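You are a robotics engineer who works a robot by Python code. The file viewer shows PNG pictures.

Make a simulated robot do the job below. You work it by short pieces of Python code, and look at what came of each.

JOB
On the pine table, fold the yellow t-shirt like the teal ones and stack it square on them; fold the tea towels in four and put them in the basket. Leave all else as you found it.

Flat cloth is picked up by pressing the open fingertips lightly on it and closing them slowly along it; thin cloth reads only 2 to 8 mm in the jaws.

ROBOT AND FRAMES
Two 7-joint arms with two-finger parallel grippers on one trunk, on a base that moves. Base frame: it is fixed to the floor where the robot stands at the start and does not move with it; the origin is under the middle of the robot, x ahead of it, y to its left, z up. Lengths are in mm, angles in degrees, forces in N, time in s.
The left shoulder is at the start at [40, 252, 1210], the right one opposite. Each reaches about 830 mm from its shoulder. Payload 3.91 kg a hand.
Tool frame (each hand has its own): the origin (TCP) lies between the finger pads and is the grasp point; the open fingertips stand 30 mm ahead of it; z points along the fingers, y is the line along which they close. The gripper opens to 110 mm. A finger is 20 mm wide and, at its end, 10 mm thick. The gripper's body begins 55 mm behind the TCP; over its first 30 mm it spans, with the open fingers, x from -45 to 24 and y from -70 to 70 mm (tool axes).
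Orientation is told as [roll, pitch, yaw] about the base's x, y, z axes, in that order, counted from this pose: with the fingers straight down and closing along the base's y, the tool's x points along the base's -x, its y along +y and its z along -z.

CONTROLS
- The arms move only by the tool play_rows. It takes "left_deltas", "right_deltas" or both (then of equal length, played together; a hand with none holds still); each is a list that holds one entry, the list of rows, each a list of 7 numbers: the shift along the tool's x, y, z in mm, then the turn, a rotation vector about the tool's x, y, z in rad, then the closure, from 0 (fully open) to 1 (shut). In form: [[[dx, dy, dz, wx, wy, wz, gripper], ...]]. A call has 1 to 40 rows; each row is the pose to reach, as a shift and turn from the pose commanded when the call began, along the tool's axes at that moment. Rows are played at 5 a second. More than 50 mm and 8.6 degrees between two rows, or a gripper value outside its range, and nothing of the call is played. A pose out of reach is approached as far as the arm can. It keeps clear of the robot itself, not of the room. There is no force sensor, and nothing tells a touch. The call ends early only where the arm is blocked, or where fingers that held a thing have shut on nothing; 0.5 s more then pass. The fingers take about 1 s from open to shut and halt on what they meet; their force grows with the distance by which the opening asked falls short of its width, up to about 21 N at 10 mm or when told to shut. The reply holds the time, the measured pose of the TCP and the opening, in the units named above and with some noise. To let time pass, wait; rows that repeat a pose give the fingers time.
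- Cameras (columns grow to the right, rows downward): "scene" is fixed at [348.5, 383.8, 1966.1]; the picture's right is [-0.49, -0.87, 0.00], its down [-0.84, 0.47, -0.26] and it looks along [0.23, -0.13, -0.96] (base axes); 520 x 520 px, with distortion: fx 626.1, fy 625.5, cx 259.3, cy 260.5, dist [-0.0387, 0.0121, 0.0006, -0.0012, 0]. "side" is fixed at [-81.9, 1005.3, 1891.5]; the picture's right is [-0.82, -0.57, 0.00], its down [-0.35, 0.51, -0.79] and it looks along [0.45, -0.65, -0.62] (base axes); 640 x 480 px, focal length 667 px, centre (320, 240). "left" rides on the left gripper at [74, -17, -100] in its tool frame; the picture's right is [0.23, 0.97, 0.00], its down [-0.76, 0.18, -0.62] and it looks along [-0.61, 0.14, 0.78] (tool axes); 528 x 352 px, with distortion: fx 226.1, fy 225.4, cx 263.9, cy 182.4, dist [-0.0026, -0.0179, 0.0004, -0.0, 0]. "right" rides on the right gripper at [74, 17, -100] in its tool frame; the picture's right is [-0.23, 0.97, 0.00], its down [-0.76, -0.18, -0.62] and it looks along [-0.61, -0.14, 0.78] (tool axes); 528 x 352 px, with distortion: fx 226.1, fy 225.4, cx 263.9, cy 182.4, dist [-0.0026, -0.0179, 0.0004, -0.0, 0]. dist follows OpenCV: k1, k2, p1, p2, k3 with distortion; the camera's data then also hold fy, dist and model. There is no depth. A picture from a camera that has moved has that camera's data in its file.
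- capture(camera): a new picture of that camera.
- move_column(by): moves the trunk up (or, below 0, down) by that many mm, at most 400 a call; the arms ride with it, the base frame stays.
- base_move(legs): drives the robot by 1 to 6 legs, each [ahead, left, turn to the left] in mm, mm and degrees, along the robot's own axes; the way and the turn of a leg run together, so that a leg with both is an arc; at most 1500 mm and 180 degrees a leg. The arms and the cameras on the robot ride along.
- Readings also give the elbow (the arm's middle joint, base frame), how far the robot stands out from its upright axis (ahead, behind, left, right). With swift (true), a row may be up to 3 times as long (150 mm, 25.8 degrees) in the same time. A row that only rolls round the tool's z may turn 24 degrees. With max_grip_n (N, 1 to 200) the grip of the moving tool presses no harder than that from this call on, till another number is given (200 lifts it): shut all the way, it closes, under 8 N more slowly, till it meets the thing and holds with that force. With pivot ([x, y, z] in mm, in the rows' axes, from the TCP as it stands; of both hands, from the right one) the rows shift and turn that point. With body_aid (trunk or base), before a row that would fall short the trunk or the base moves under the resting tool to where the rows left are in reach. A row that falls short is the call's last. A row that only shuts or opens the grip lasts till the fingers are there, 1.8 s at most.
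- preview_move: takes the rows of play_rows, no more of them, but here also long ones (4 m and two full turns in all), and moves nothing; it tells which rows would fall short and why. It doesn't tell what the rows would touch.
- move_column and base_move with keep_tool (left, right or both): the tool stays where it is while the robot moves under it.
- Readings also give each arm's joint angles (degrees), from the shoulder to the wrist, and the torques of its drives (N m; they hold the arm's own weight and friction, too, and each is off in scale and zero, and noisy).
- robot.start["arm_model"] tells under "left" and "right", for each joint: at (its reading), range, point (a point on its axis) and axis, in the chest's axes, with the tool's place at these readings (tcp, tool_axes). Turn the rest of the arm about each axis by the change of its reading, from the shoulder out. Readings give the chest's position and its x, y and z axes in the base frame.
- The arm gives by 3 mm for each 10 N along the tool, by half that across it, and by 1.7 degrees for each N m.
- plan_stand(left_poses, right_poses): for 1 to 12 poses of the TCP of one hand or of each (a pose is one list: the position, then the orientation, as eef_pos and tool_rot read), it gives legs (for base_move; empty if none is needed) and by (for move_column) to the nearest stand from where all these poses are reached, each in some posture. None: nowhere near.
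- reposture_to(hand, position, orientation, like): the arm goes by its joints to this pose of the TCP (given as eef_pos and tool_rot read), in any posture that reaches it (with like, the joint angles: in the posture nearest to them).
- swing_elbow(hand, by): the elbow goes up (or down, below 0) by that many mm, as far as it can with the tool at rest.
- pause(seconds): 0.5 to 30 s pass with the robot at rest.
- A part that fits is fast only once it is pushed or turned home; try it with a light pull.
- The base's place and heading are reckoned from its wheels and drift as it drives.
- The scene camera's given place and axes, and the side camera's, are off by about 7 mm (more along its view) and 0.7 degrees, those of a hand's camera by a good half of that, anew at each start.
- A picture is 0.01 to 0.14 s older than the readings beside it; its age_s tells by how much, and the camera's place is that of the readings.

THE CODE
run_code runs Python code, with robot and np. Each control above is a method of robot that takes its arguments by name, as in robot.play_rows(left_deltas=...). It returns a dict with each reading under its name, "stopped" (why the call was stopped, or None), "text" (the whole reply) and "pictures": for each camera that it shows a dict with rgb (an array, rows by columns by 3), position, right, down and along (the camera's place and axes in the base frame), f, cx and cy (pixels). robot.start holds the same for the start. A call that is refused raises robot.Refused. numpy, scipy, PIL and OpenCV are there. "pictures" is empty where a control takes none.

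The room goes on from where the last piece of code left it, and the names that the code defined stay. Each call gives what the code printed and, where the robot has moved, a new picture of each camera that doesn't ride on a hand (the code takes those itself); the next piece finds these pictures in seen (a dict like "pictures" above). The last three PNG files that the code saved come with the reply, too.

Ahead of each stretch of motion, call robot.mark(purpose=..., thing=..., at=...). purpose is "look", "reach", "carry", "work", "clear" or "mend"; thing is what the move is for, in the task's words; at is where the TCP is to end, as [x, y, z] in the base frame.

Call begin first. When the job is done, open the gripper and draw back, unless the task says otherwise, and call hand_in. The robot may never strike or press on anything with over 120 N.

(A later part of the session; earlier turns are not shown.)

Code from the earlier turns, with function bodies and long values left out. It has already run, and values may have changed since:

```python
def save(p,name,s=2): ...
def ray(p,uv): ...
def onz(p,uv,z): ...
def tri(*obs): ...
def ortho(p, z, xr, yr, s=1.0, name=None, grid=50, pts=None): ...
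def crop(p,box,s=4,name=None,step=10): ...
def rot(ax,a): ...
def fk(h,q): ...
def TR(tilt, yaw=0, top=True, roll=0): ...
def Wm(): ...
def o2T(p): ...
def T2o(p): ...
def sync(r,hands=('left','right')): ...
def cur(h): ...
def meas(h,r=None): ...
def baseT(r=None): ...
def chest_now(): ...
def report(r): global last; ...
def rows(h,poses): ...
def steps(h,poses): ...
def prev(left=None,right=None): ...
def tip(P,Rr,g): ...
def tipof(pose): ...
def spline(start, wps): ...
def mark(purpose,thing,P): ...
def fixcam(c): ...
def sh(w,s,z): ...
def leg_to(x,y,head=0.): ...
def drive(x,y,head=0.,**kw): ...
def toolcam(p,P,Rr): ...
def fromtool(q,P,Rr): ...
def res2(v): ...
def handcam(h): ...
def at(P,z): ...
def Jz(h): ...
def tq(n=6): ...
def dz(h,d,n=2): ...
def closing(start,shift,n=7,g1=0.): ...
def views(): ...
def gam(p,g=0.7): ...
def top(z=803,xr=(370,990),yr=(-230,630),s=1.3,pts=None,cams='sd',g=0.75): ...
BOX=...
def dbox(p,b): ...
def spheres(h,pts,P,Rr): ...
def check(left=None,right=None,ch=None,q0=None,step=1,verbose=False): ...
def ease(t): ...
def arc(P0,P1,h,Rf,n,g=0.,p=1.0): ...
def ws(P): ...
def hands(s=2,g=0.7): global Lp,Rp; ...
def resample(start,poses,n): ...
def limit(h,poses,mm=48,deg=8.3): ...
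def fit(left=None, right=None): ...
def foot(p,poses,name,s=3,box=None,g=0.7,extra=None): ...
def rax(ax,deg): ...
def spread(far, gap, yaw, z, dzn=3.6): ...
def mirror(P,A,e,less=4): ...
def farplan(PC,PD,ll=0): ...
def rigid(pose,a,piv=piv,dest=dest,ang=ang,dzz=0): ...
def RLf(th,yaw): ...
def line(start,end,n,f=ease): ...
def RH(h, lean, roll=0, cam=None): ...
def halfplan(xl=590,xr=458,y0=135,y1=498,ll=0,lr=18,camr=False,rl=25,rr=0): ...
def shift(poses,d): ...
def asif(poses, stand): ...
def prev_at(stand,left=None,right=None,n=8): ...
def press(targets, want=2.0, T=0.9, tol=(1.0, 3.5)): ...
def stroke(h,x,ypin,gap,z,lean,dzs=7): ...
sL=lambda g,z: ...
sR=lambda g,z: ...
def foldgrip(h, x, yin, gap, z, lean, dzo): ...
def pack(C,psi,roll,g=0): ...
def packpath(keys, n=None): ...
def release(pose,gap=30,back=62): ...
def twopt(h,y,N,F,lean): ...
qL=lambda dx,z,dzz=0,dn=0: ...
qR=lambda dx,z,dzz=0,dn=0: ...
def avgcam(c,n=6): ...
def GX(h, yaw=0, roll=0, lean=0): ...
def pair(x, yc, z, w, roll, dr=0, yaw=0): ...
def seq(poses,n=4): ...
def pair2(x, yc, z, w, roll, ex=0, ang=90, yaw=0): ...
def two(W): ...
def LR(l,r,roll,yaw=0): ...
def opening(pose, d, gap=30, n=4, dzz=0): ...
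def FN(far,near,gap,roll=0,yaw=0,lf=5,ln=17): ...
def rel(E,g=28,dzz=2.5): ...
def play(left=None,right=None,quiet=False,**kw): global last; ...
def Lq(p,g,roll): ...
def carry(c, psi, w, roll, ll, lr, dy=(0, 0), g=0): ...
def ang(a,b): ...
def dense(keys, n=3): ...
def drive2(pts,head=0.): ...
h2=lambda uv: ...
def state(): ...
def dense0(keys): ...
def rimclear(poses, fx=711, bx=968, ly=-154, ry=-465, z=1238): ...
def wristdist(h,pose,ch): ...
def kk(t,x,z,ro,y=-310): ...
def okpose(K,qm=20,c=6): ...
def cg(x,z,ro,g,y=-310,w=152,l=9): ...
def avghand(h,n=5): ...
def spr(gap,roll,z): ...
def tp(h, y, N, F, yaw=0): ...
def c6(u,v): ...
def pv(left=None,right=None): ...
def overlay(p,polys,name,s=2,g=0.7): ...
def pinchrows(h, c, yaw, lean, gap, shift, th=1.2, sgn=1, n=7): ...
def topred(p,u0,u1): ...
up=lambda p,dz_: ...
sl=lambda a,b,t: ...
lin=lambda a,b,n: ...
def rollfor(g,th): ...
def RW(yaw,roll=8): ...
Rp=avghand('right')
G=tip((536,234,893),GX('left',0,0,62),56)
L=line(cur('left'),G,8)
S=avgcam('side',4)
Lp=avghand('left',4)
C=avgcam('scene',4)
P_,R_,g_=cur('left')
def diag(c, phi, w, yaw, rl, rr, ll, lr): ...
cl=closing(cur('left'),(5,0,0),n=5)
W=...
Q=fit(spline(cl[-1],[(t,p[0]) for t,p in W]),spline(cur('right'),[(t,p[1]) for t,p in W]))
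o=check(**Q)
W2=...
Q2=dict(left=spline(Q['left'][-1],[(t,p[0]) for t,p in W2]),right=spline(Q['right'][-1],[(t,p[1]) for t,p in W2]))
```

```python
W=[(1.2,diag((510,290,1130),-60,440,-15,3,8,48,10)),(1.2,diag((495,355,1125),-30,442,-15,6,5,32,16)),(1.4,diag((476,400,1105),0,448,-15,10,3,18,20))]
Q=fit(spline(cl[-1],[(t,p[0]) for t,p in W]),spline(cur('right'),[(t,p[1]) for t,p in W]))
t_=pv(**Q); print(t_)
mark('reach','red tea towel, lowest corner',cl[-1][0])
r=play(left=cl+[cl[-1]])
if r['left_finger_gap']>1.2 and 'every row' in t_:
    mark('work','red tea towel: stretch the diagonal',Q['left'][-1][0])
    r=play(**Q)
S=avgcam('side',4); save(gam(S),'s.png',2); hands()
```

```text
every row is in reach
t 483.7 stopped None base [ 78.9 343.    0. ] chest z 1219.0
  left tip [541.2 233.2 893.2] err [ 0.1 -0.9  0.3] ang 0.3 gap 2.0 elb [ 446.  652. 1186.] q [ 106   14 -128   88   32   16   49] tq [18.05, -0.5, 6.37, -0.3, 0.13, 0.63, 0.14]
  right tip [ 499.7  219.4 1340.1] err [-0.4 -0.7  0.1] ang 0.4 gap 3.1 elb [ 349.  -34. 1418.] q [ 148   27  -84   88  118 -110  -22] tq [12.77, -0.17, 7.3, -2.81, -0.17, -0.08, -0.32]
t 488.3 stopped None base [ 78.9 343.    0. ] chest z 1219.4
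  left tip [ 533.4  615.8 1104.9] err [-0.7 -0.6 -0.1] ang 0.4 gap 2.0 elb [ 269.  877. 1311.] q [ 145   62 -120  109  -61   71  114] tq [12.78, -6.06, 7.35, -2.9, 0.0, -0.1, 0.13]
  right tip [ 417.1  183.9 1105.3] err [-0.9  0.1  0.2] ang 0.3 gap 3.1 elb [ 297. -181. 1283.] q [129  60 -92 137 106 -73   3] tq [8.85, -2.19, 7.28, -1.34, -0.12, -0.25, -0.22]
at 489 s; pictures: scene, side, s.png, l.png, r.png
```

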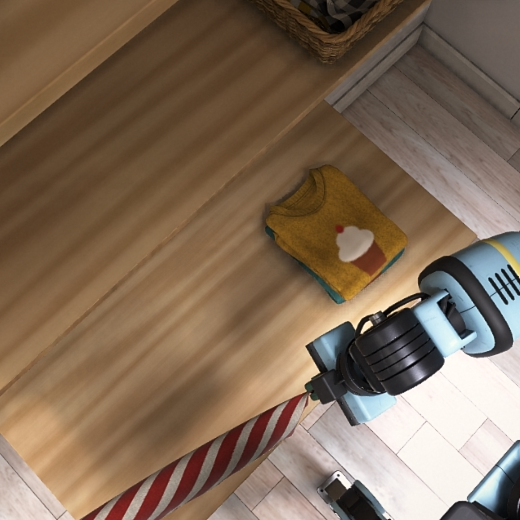

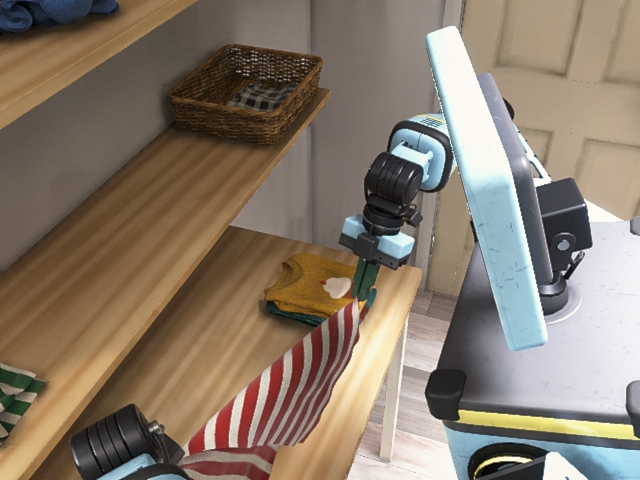

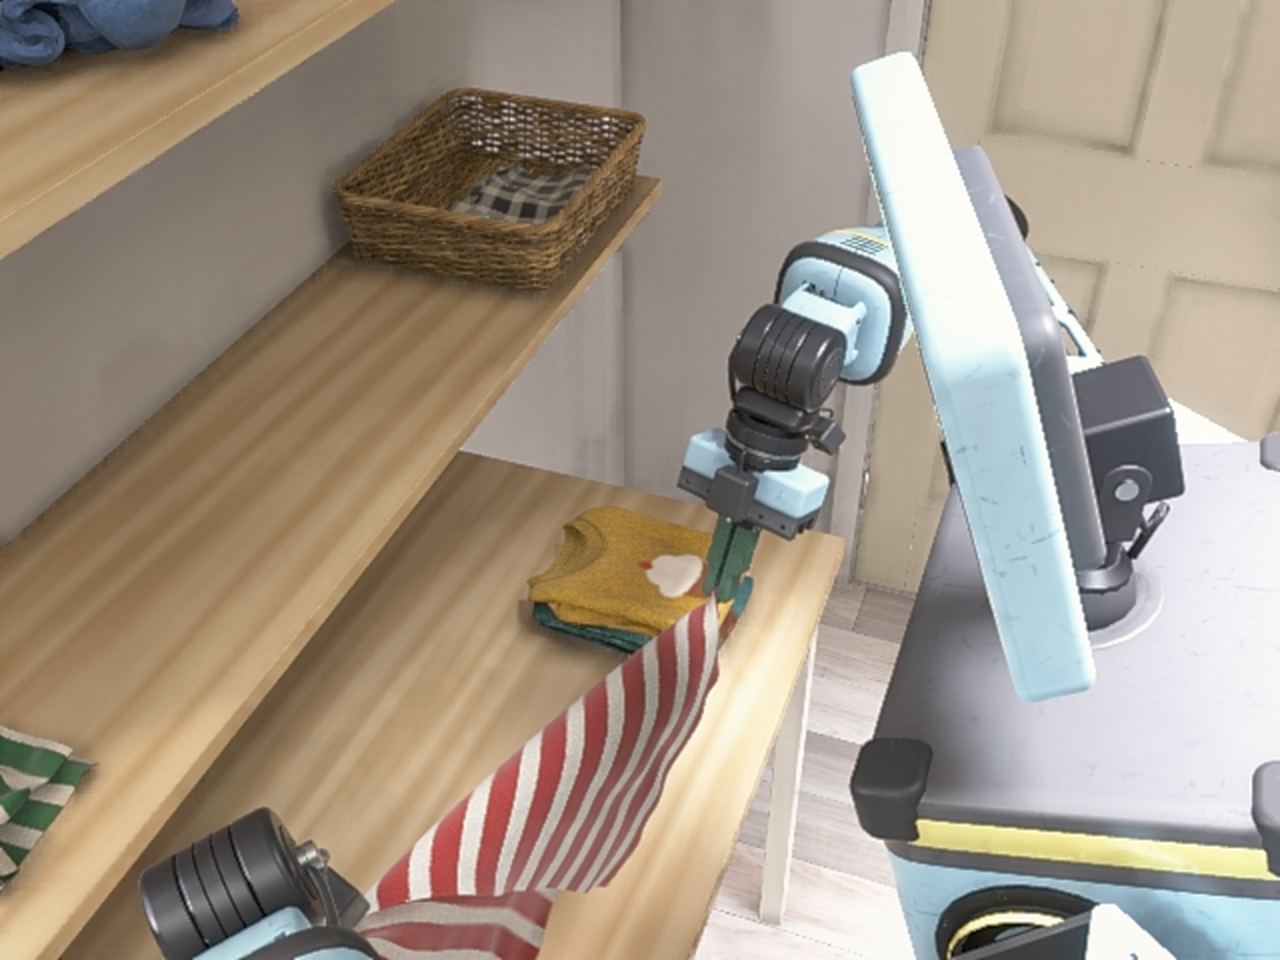

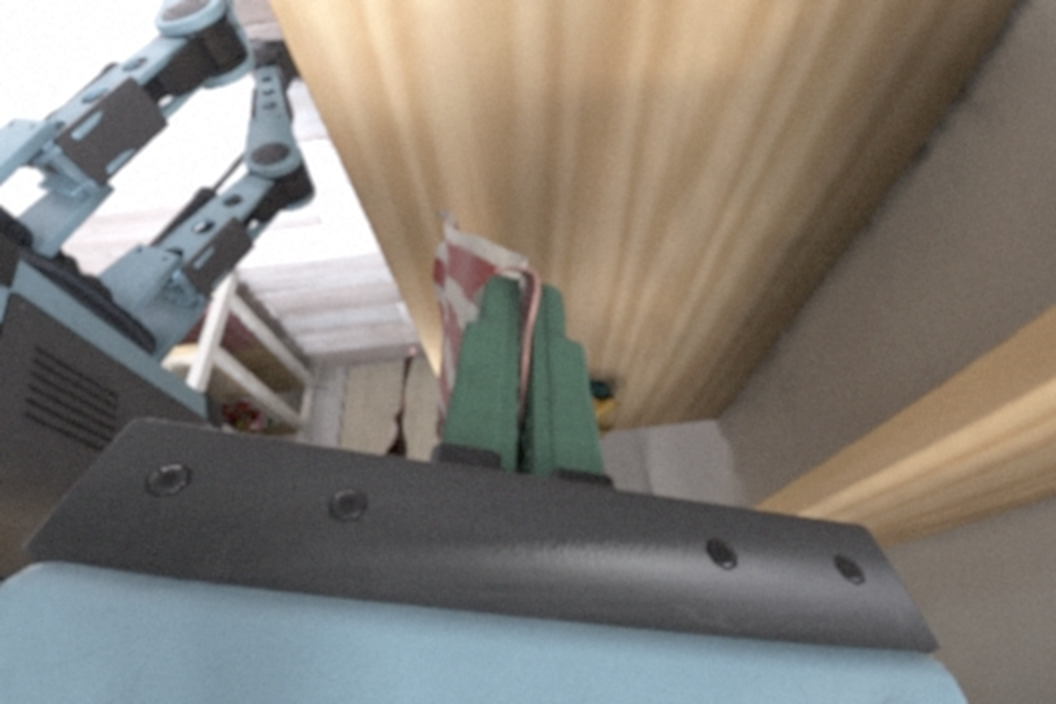

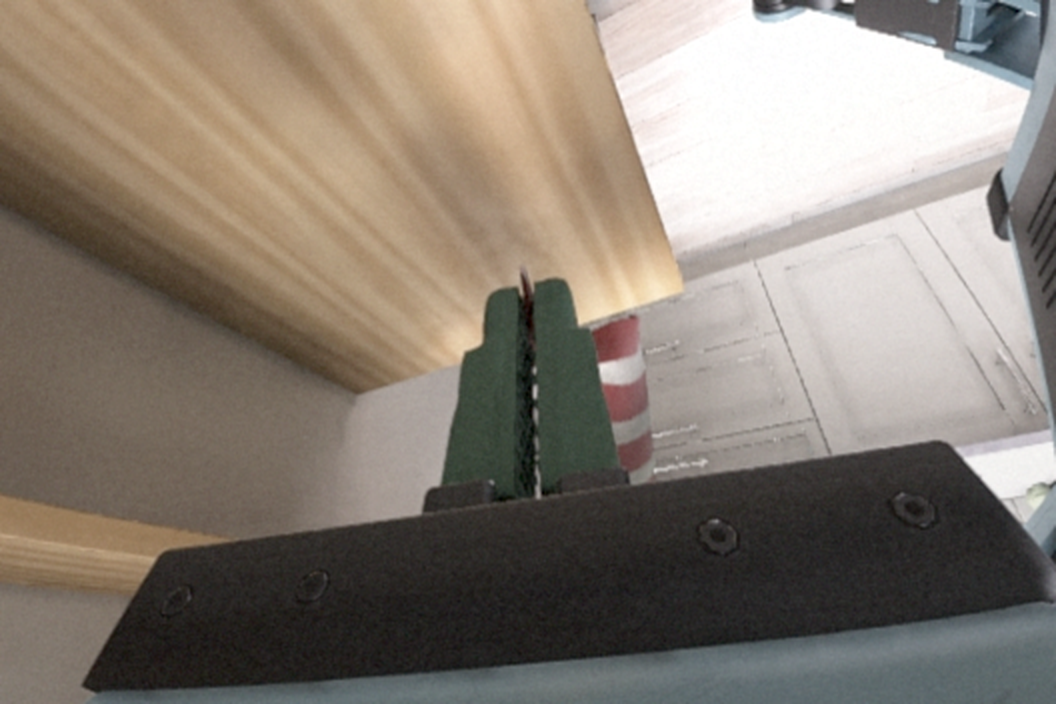

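```python
print(tri((S,h2((605,886))),(Lp,h2((412,352))),(Rp,h2((523,266)))))
print(tri((S,h2((605,886))),(Lp,h2((412,352)))))
print(onz(Lp,h2((445,215)),860))
crop(gam(S),(170,380,340,480),6,'a.png')
```

```text
(array([456.1, 349. , 927.3]), [15.0, 35.9, 39.9])
(array([437.7, 398.4, 970.3]), [4.2, 4.2])
[477.42163727 457.69334437 860.        ]
at 489 s; pictures: a.png
```

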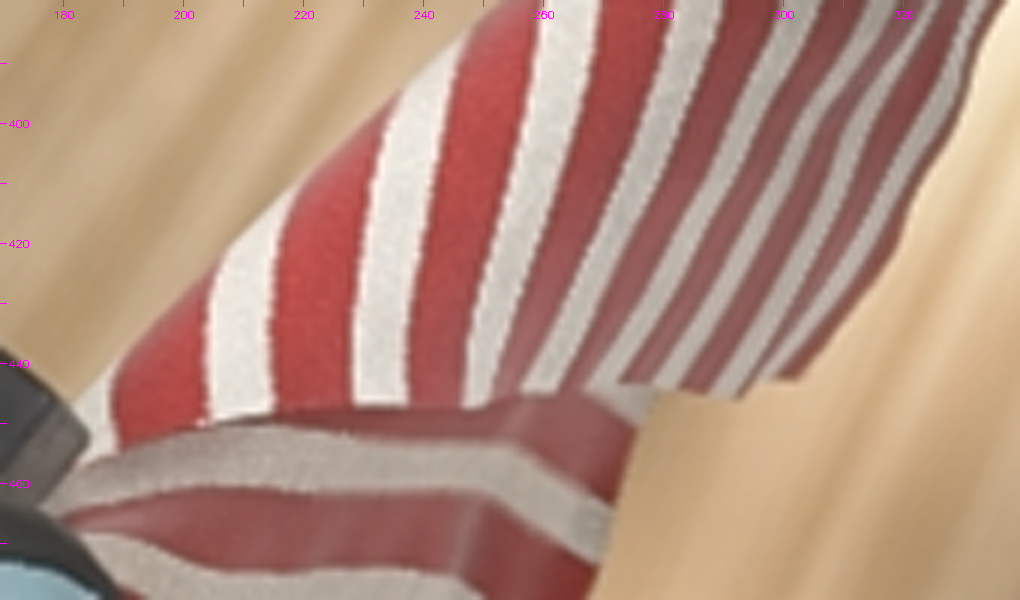

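```python
print(tri((S,h2((605,886))),(Rp,h2((523,266)))))
print(tri((Lp,h2((412,352))),(Rp,h2((523,266)))))
for z in(850,870,890,910,930,950): print(z,onz(S,(302,443),z).round(),onz(Lp,h2((412,352)),z).round(),onz(Rp,h2((523,266)),z).round(), np.linalg.norm(onz(S,(302,443),z)-tipof(cur('right'))).round())
Lp=avghand('left'); Rp=avghand('right')
crop(gam(Lp),(180,90,300,240),6,'a.png'); crop(gam(Rp),(230,110,350,250),6,'b.png')
```

```text
(array([479. , 347.2, 907.5]), [20.7, 20.7])
(array([453.5, 334.7, 934.4]), [36.4, 36.4])
850 [473. 317. 850.] [386. 232. 850.] [528. 406. 850.] 293.0
870 [468. 330. 870.] [394. 261. 870.] [519. 387. 870.] 281.0
890 [463. 343. 890.] [403. 289. 890.] [510. 368. 890.] 271.0
910 [457. 356. 910.] [411. 318. 910.] [500. 349. 910.] 263.0
930 [452. 369. 930.] [419. 346. 930.] [491. 330. 930.] 257.0
950 [447. 382. 950.] [428. 375. 950.] [482. 311. 950.] 253.0
at 489 s; pictures: a.png, b.png
```

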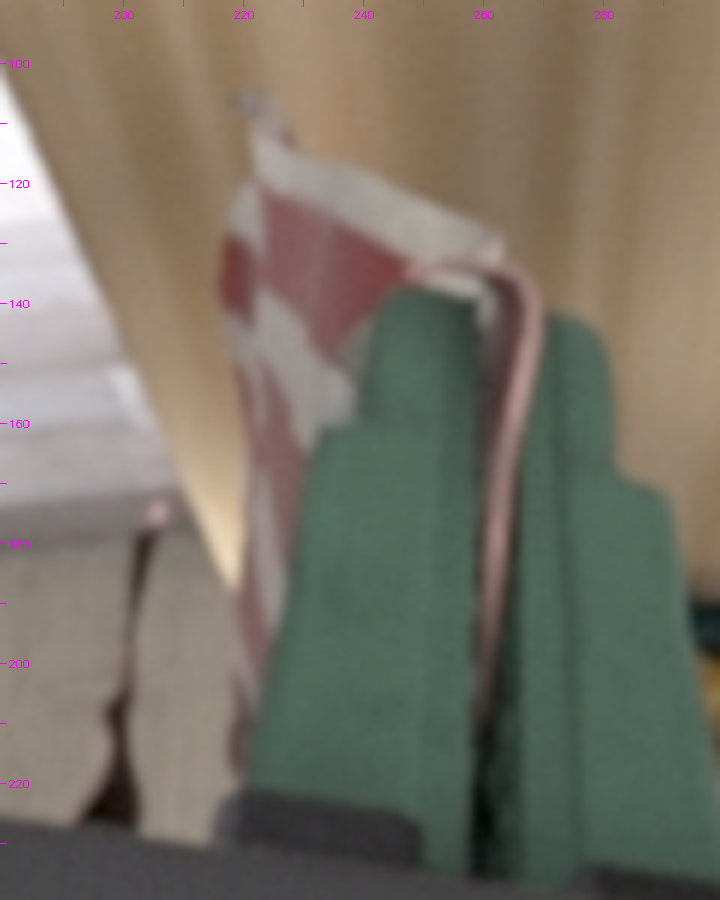

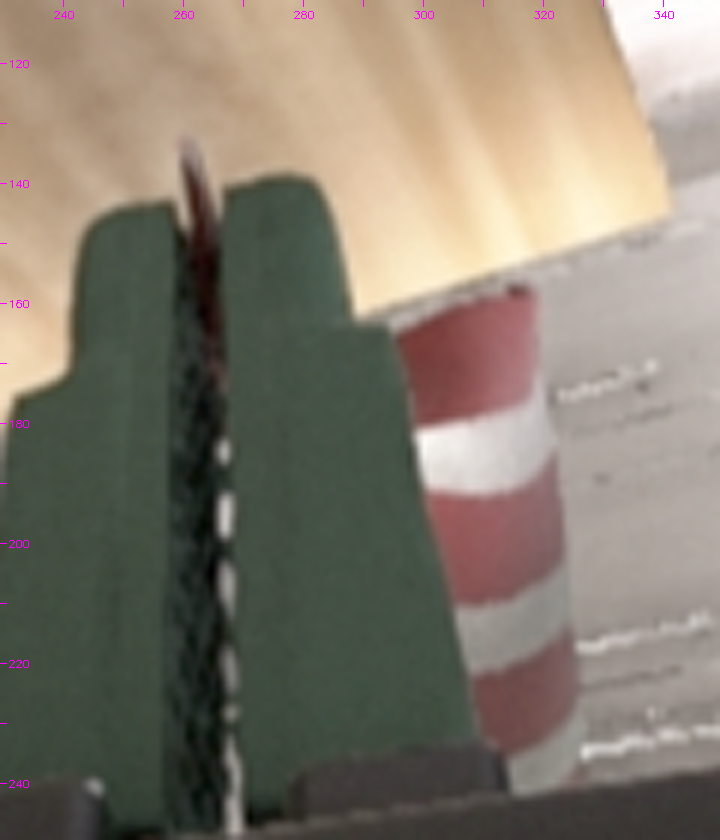

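```python
print(tri((S,(302,443)),(Rp,(318,157))), tri((Lp,(205,175)),(Rp,(318,157))), tri((S,(302,443)),(Lp,(205,175)),(Rp,(318,157))))
print(tri((Lp,(221,107)),(S,(262,480))))
```

```text
(array([429.6, 395.1, 967.9]), [11.9, 11.9]) (array([425.1, 395.9, 962.4]), [6.9, 6.9]) (array([430.8, 396. , 965.5]), [11.5, 2.8, 12.6])
(array([487.1, 455.9, 889.5]), [22.4, 22.4])
at 489 s; pictures: none, as the robot has not moved
```

```python
W=[(1.2,diag((570,385,1075),0,454,-10,22,8,14,18)),(0.6,diag((565,385,1020),0,456,-10,22,8,12,18)),(1.0,diag((490,392,960),0,456,-10,22,6,10,16))]
for t,p in W: print(tipof(p[0]).round(),tipof(p[1]).round())
Q=two(W); o=check(**Q); t_=pv(**Q); print(t_)
if 'every row' in t_:
    mark('work','red tea towel: lay it open',Q['left'][-1][0])
    r=play(**Q)
S=avgcam('side',4); save(gam(S),'s.png',2); hands()
```

```text
[ 609.  609. 1075.] [ 531.  161. 1075.]
[ 605.  610. 1020.] [ 525.  160. 1020.]
[530. 617. 960.] [450. 167. 960.]
left ikerr 0.0 {'shelf': (53, 'body', 7), 'upper': (256, 'wrist', 1), 'wall': (332, 'body', 5), 'table': (215, 'body', 13), 'basket': (739, 'body', 8)} qmin [ 135.   57. -133.  105. -101.   47.  113.] qmax [ 145.   65. -120.  125.  -61.   71.  139.]
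right ikerr 0.0 {'shelf': (109, 'body', 6), 'upper': (293, 'wrist', 4), 'wall': (389, 'body', 5), 'table': (230, 'body', 13), 'basket': (250, 'fore', 7)} qmin [ 112.   54. -104.  118.   79.  -74.  -17.] qmax [128.  59. -92. 136. 105. -64.   2.]
arm-arm (388, 'upper', 'upper', 0)
every row is in reach
t 492.6 stopped None base [ 78.9 343.    0. ] chest z 1219.6
  left tip [529.8 615.9 960.4] err [ 0.3 -0.6  0.4] ang 0.1 gap 2.0 elb [ 264.  893. 1250.] q [ 127   68 -123  125 -102   51  138] tq [11.4, -3.32, 6.79, -0.64, -0.22, -0.14, 0.05]
  right tip [450.3 168.  960.2] err [-0.3  0.5  0.1] ang 0.3 gap 3.1 elb [ 316. -176. 1222.] q [ 112   58 -104  134   79  -64   -3] tq [10.89, 0.27, 8.15, 0.9, -0.02, -0.35, -0.35]
at 494 s; pictures: scene, side, s.png, l.png, r.png
```

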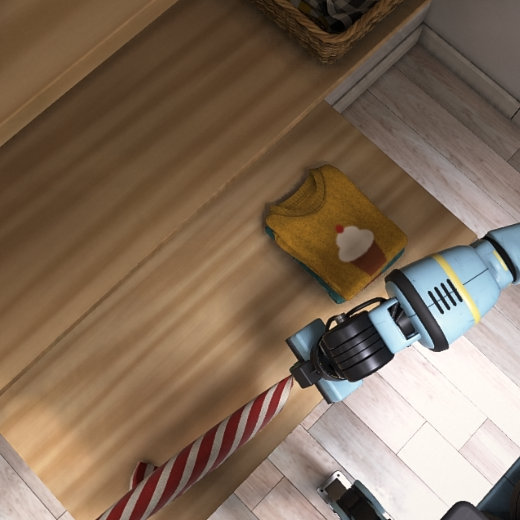

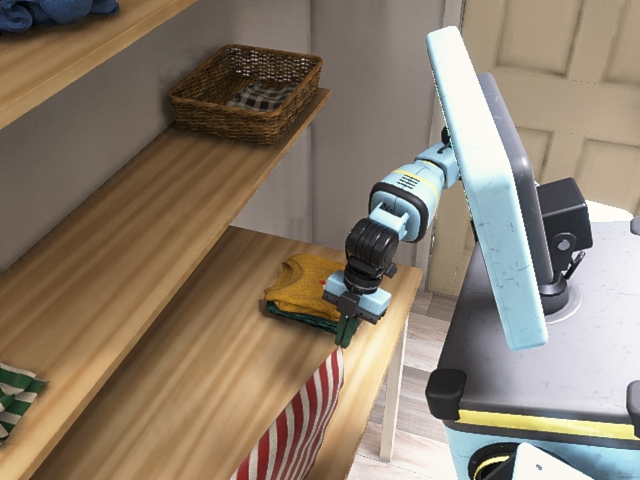

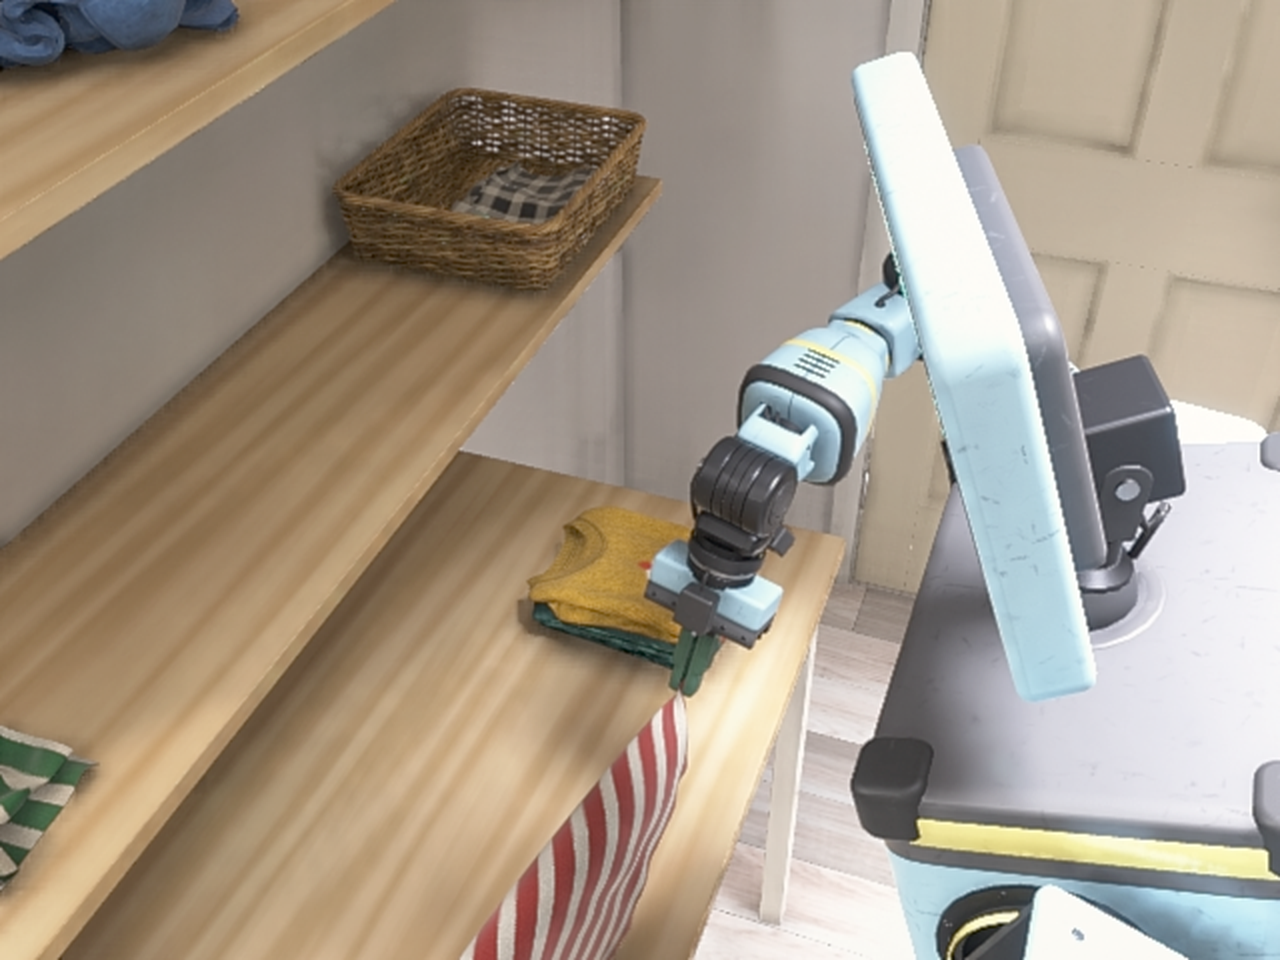

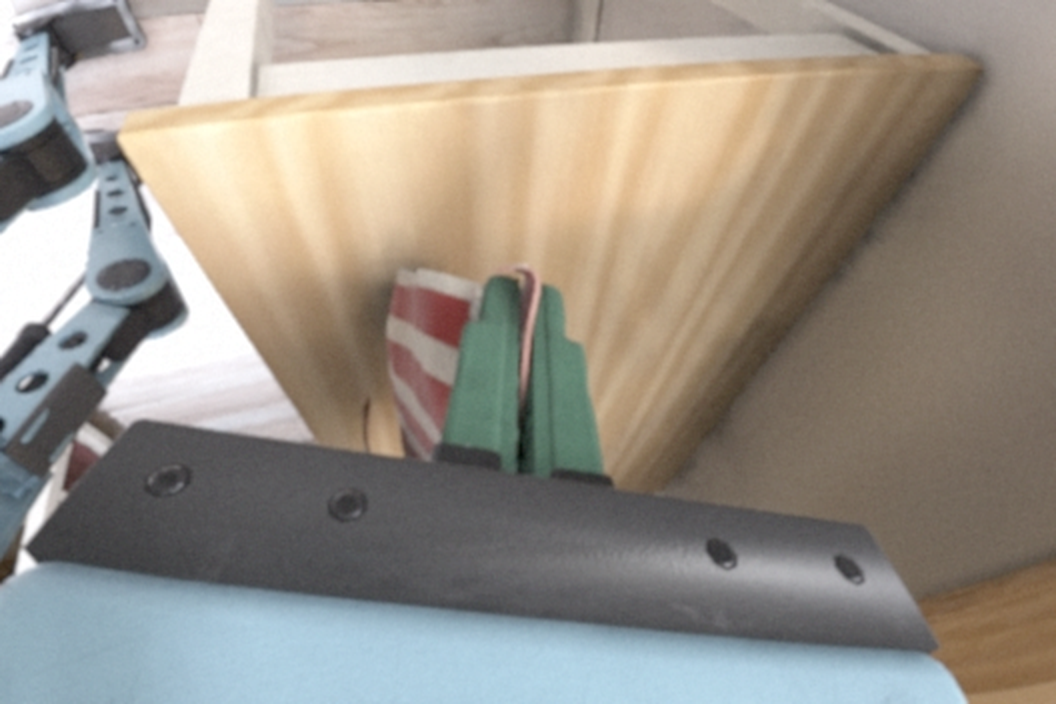

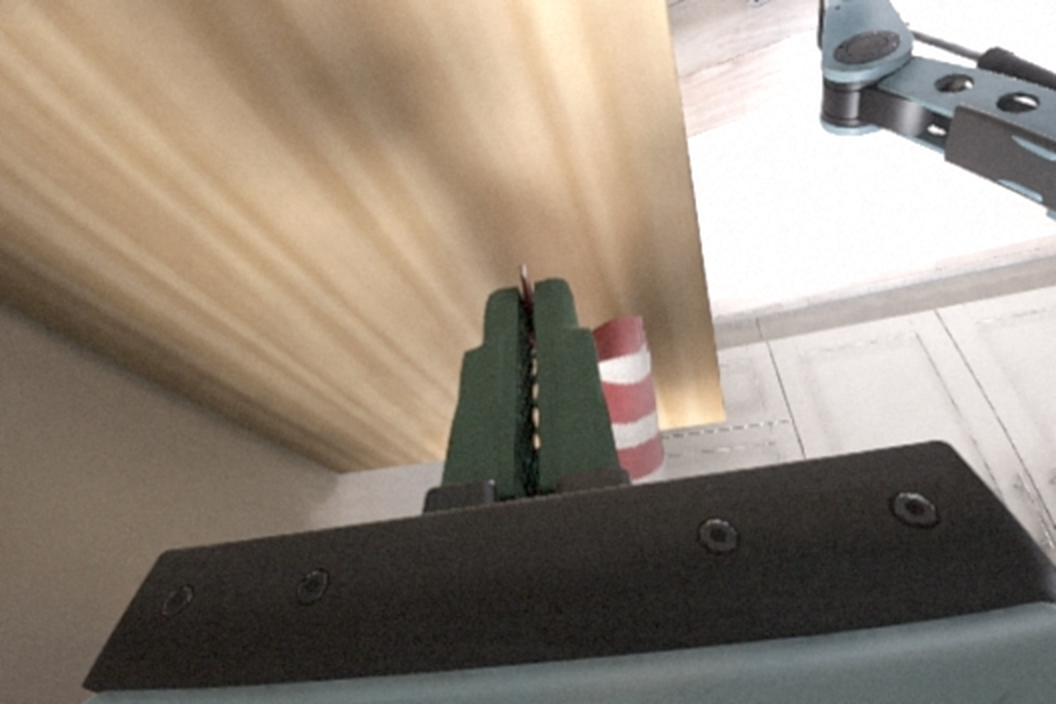

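```python
for z in(800,815,830,845): print(z,onz(Lp,h2((368,398)),z).round(),np.linalg.norm(onz(Lp,h2((368,398)),z)-tipof(cur('right'))).round(), onz(Lp,h2((400,268)),z).round())
Lp=avghand('left'); crop(gam(Lp),(160,120,260,240),8,'a.png'); C=avgcam('scene'); ortho(gam(C),800,(380,760),(100,620),2,'c.png')
```

```text
800 [445. 366. 800.] 255.0 [499. 508. 800.]
815 [448. 386. 815.] 263.0 [498. 521. 815.]
830 [450. 407. 830.] 272.0 [498. 533. 830.]
845 [453. 427. 845.] 284.0 [497. 545. 845.]
at 494 s; pictures: a.png, c.png
```

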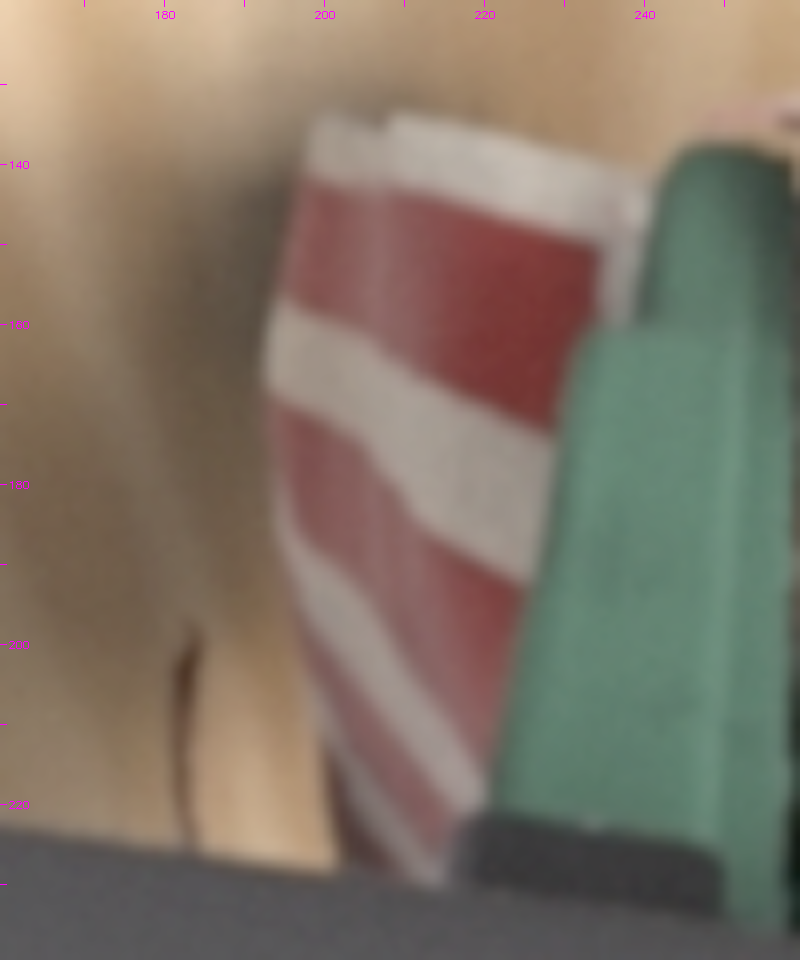

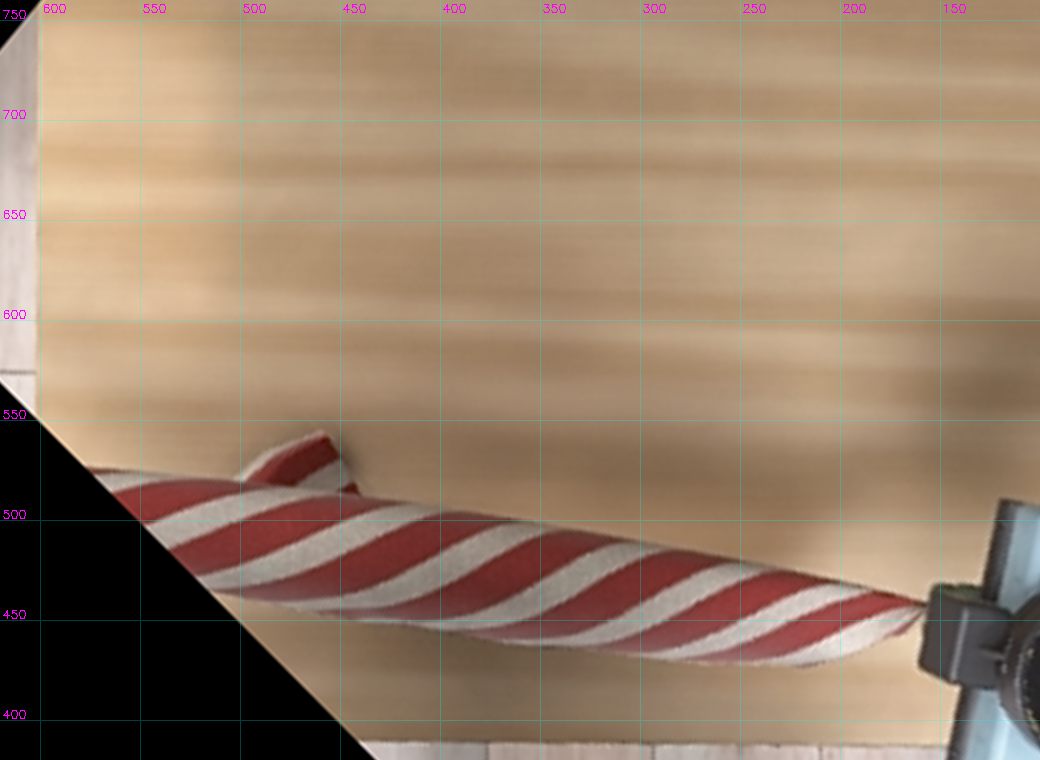

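```python
W=[(0.6,diag((497,391,936),0,456,-10,22,6,10,16)),(0.8,diag((565,379,885),-1,454,-10,24,10,10,14)),(0.8,diag((622,368,845),-2,450,-10,26,14,10,12))]
for t,p in W: print(tipof(p[0]).round(),tipof(p[1]).round())
Q=two(W); o=check(**Q); t_=pv(**Q); print(t_)
if 'every row' in t_:
    mark('work','red tea towel: lay it open',Q['left'][-1][0])
    r=play(**Q)
C=avgcam('scene',4); ortho(gam(C),800,(380,760),(100,620),2,'c.png'); hands()
```

```text
[537. 616. 936.] [457. 166. 936.]
[604. 603. 881.] [526. 155. 889.]
[661. 589. 837.] [583. 147. 853.]
left ikerr 0.0 {'shelf': (104, 'wrist', 10), 'upper': (418, 'wrist', 0), 'wall': (291, 'body', 10), 'table': (83, 'body', 10), 'basket': (736, 'body', 10)} qmin [ 107.   44. -125.   90. -107.   31.  133.] qmax [ 127.   67. -123.  124. -103.   51.  140.]
right ikerr 0.0 {'shelf': (133, 'wrist', 10), 'upper': (431, 'wrist', 0), 'wall': (348, 'body', 10), 'table': (115, 'body', 10), 'basket': (232, 'fore', 10)} qmin [ 101.   46. -109.  106.   67.  -64.  -13.] qmax [ 111.   58. -104.  134.   79.  -54.   -3.]
arm-arm (388, 'upper', 'upper', 0)
every row is in reach
t 496.5 stopped None base [ 78.8 343.    0. ] chest z 1219.0
  left tip [661.3 589.  837.7] err [ 0.2 -0.6  0.6] ang 0.3 gap 2.0 elb [ 373.  810. 1196.] q [ 107   44 -122   91 -104   32  134] tq [17.41, 0.61, 6.57, -0.45, -0.29, -0.26, 0.13]
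  right tip [582.5 147.1 853.3] err [-0.3  0.5  0.5] ang 0.2 gap 3.1 elb [ 367. -128. 1178.] q [ 102   46 -109  106   68  -54  -13] tq [14.13, 2.07, 8.83, 1.78, -0.3, -0.2, -0.26]
at 497 s; pictures: scene, side, c.png, l.png, r.png
```

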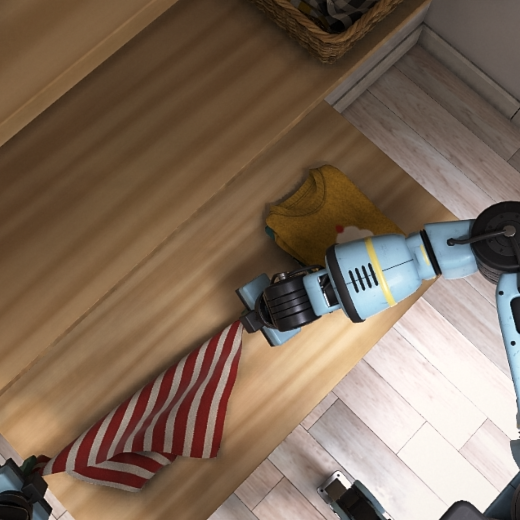

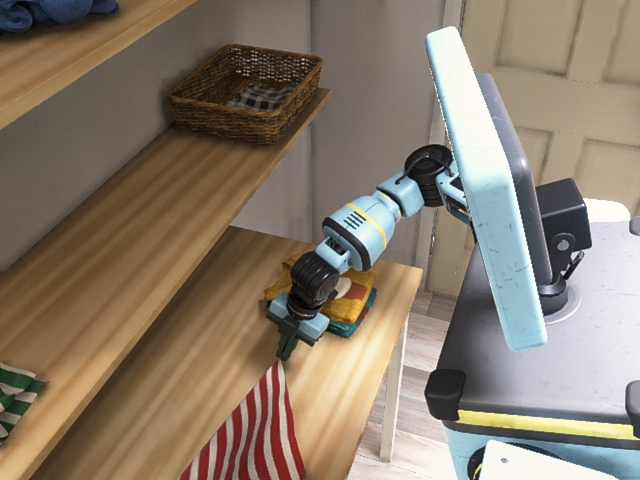

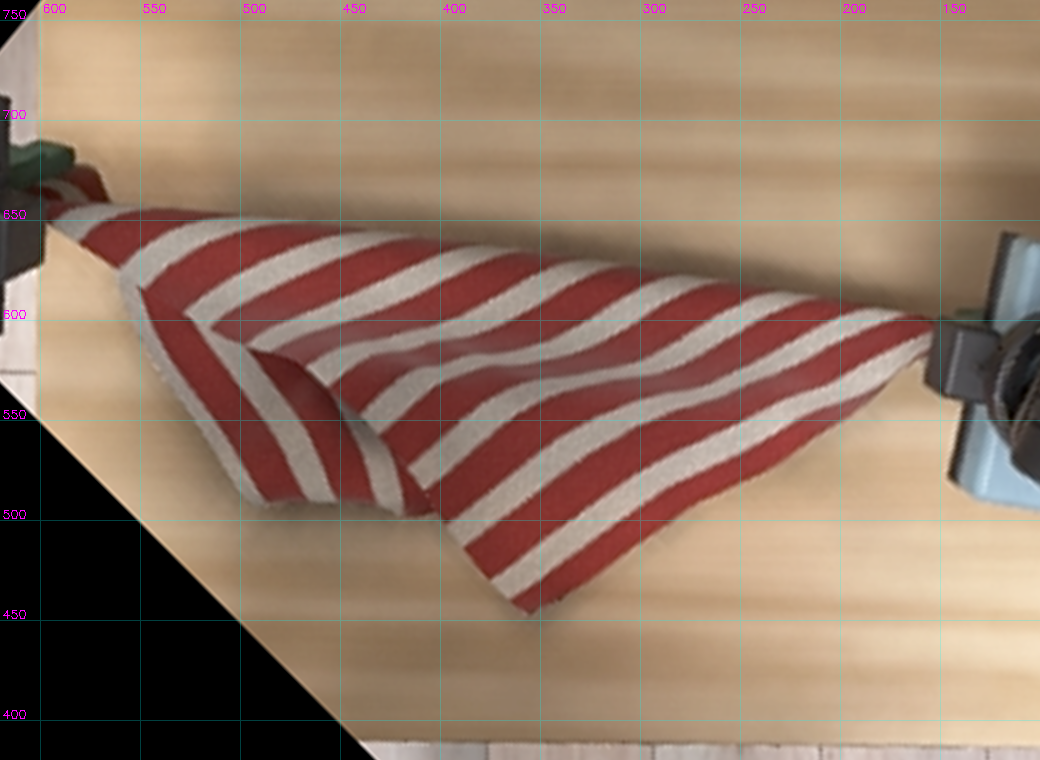

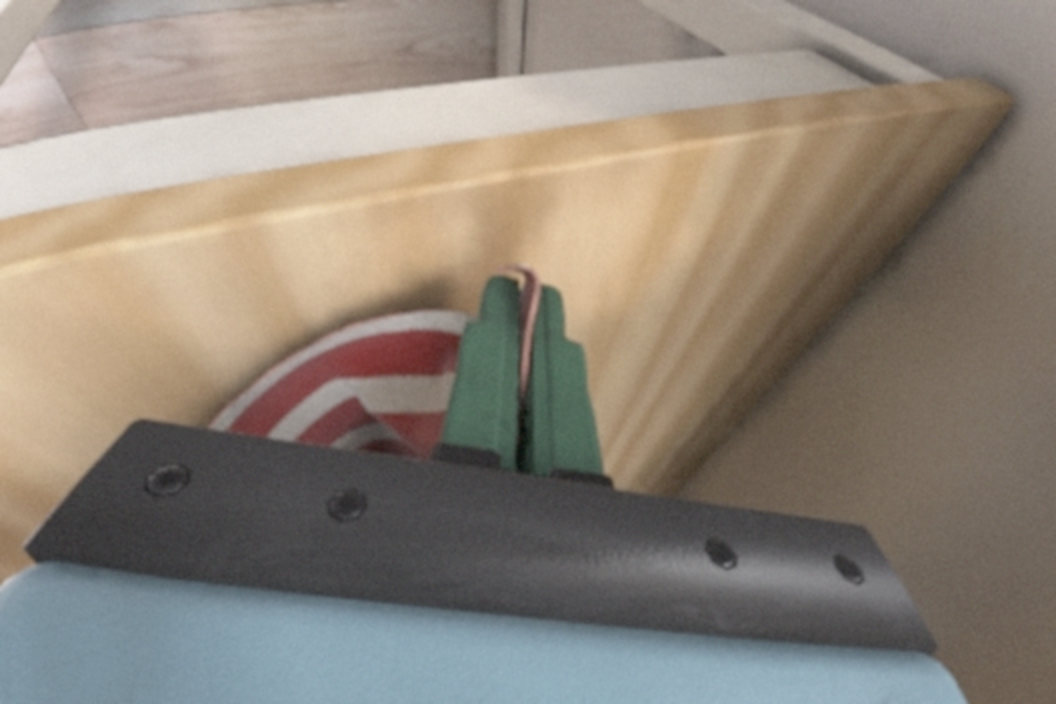

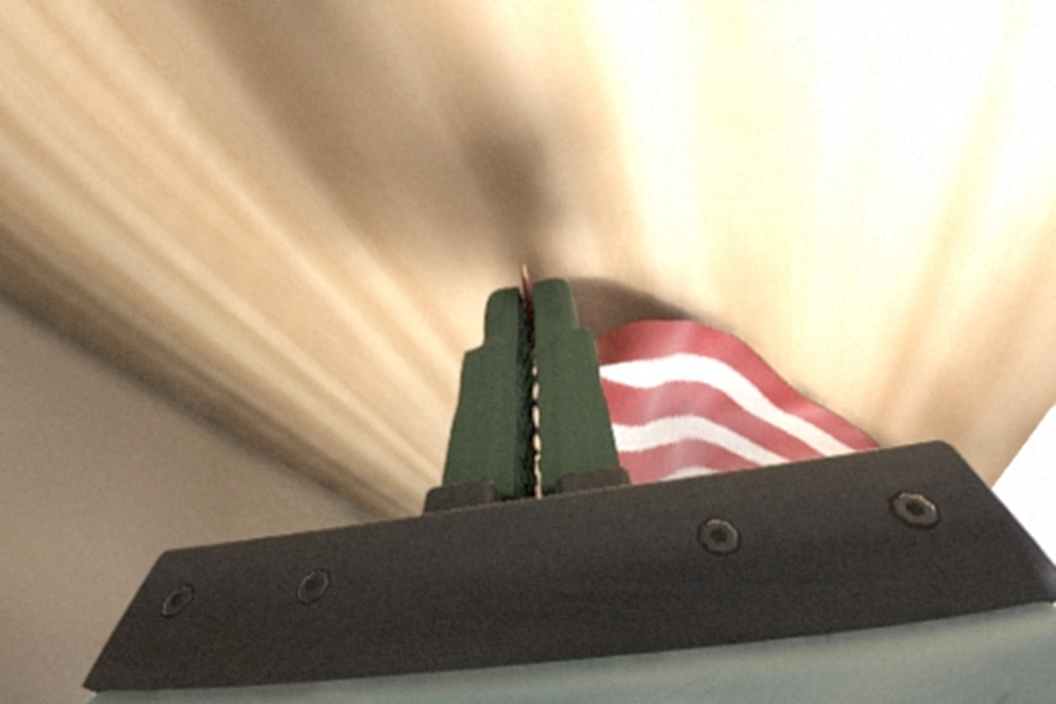

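```python
PL=pinchrows('left',(471.5,351.5,797.6),35,4,34,13)
a=cur('left')
W=[(0.6,(a[0],a[1],30)),(0.6,tip(tipof(a)+[-10,12,55],GX('left',-5,20,10),34)),(1.0,tip((540,470,915),GX('left',18,10,7),34)),(1.0,up(PL[0],45))]
Q=fit(spline(a,W)); o=check(**Q); t_=pv(left=Q['left']+line(Q['left'][-1],PL[0],3)); print(t_, len(Q['left']))
if 'every row' in t_:
    mark('reach','red tea towel, second corner',Q['left'][-1][0])
    r=play(**Q)
C=avgcam('scene',4); ortho(gam(C),800,(380,760),(100,620),2,'c.png'); Lp=avghand('left',3); save(gam(Lp),'l.png'); ortho(gam(Lp),800,(410,560),(270,430),5,'a.png',grid=10)
```

```text
left ikerr 18.6 {'shelf': (68, 'wrist', 5), 'upper': (385, 'fore', 8), 'wall': (289, 'body', 4), 'table': (83, 'body', 0), 'basket': (520, 'wrist', 15)} qmin [  41.   -1. -122.   90. -164.   31.  132.] qmax [119.  47. -41. 113. -94. 115. 172.]
left hand would fall short: row 13, 14, 15, 16, 17, 18, 19 (row 13: joint 6, 7 at its end (1 is at the shoulder); short by 20.0 mm and 3.0 degrees; another posture of the arm reaches the last pose; with body_aid the robot looks for a place from which the rows are in reach) 16
at 497 s; pictures: scene, side, c.png, l.png, a.png
```

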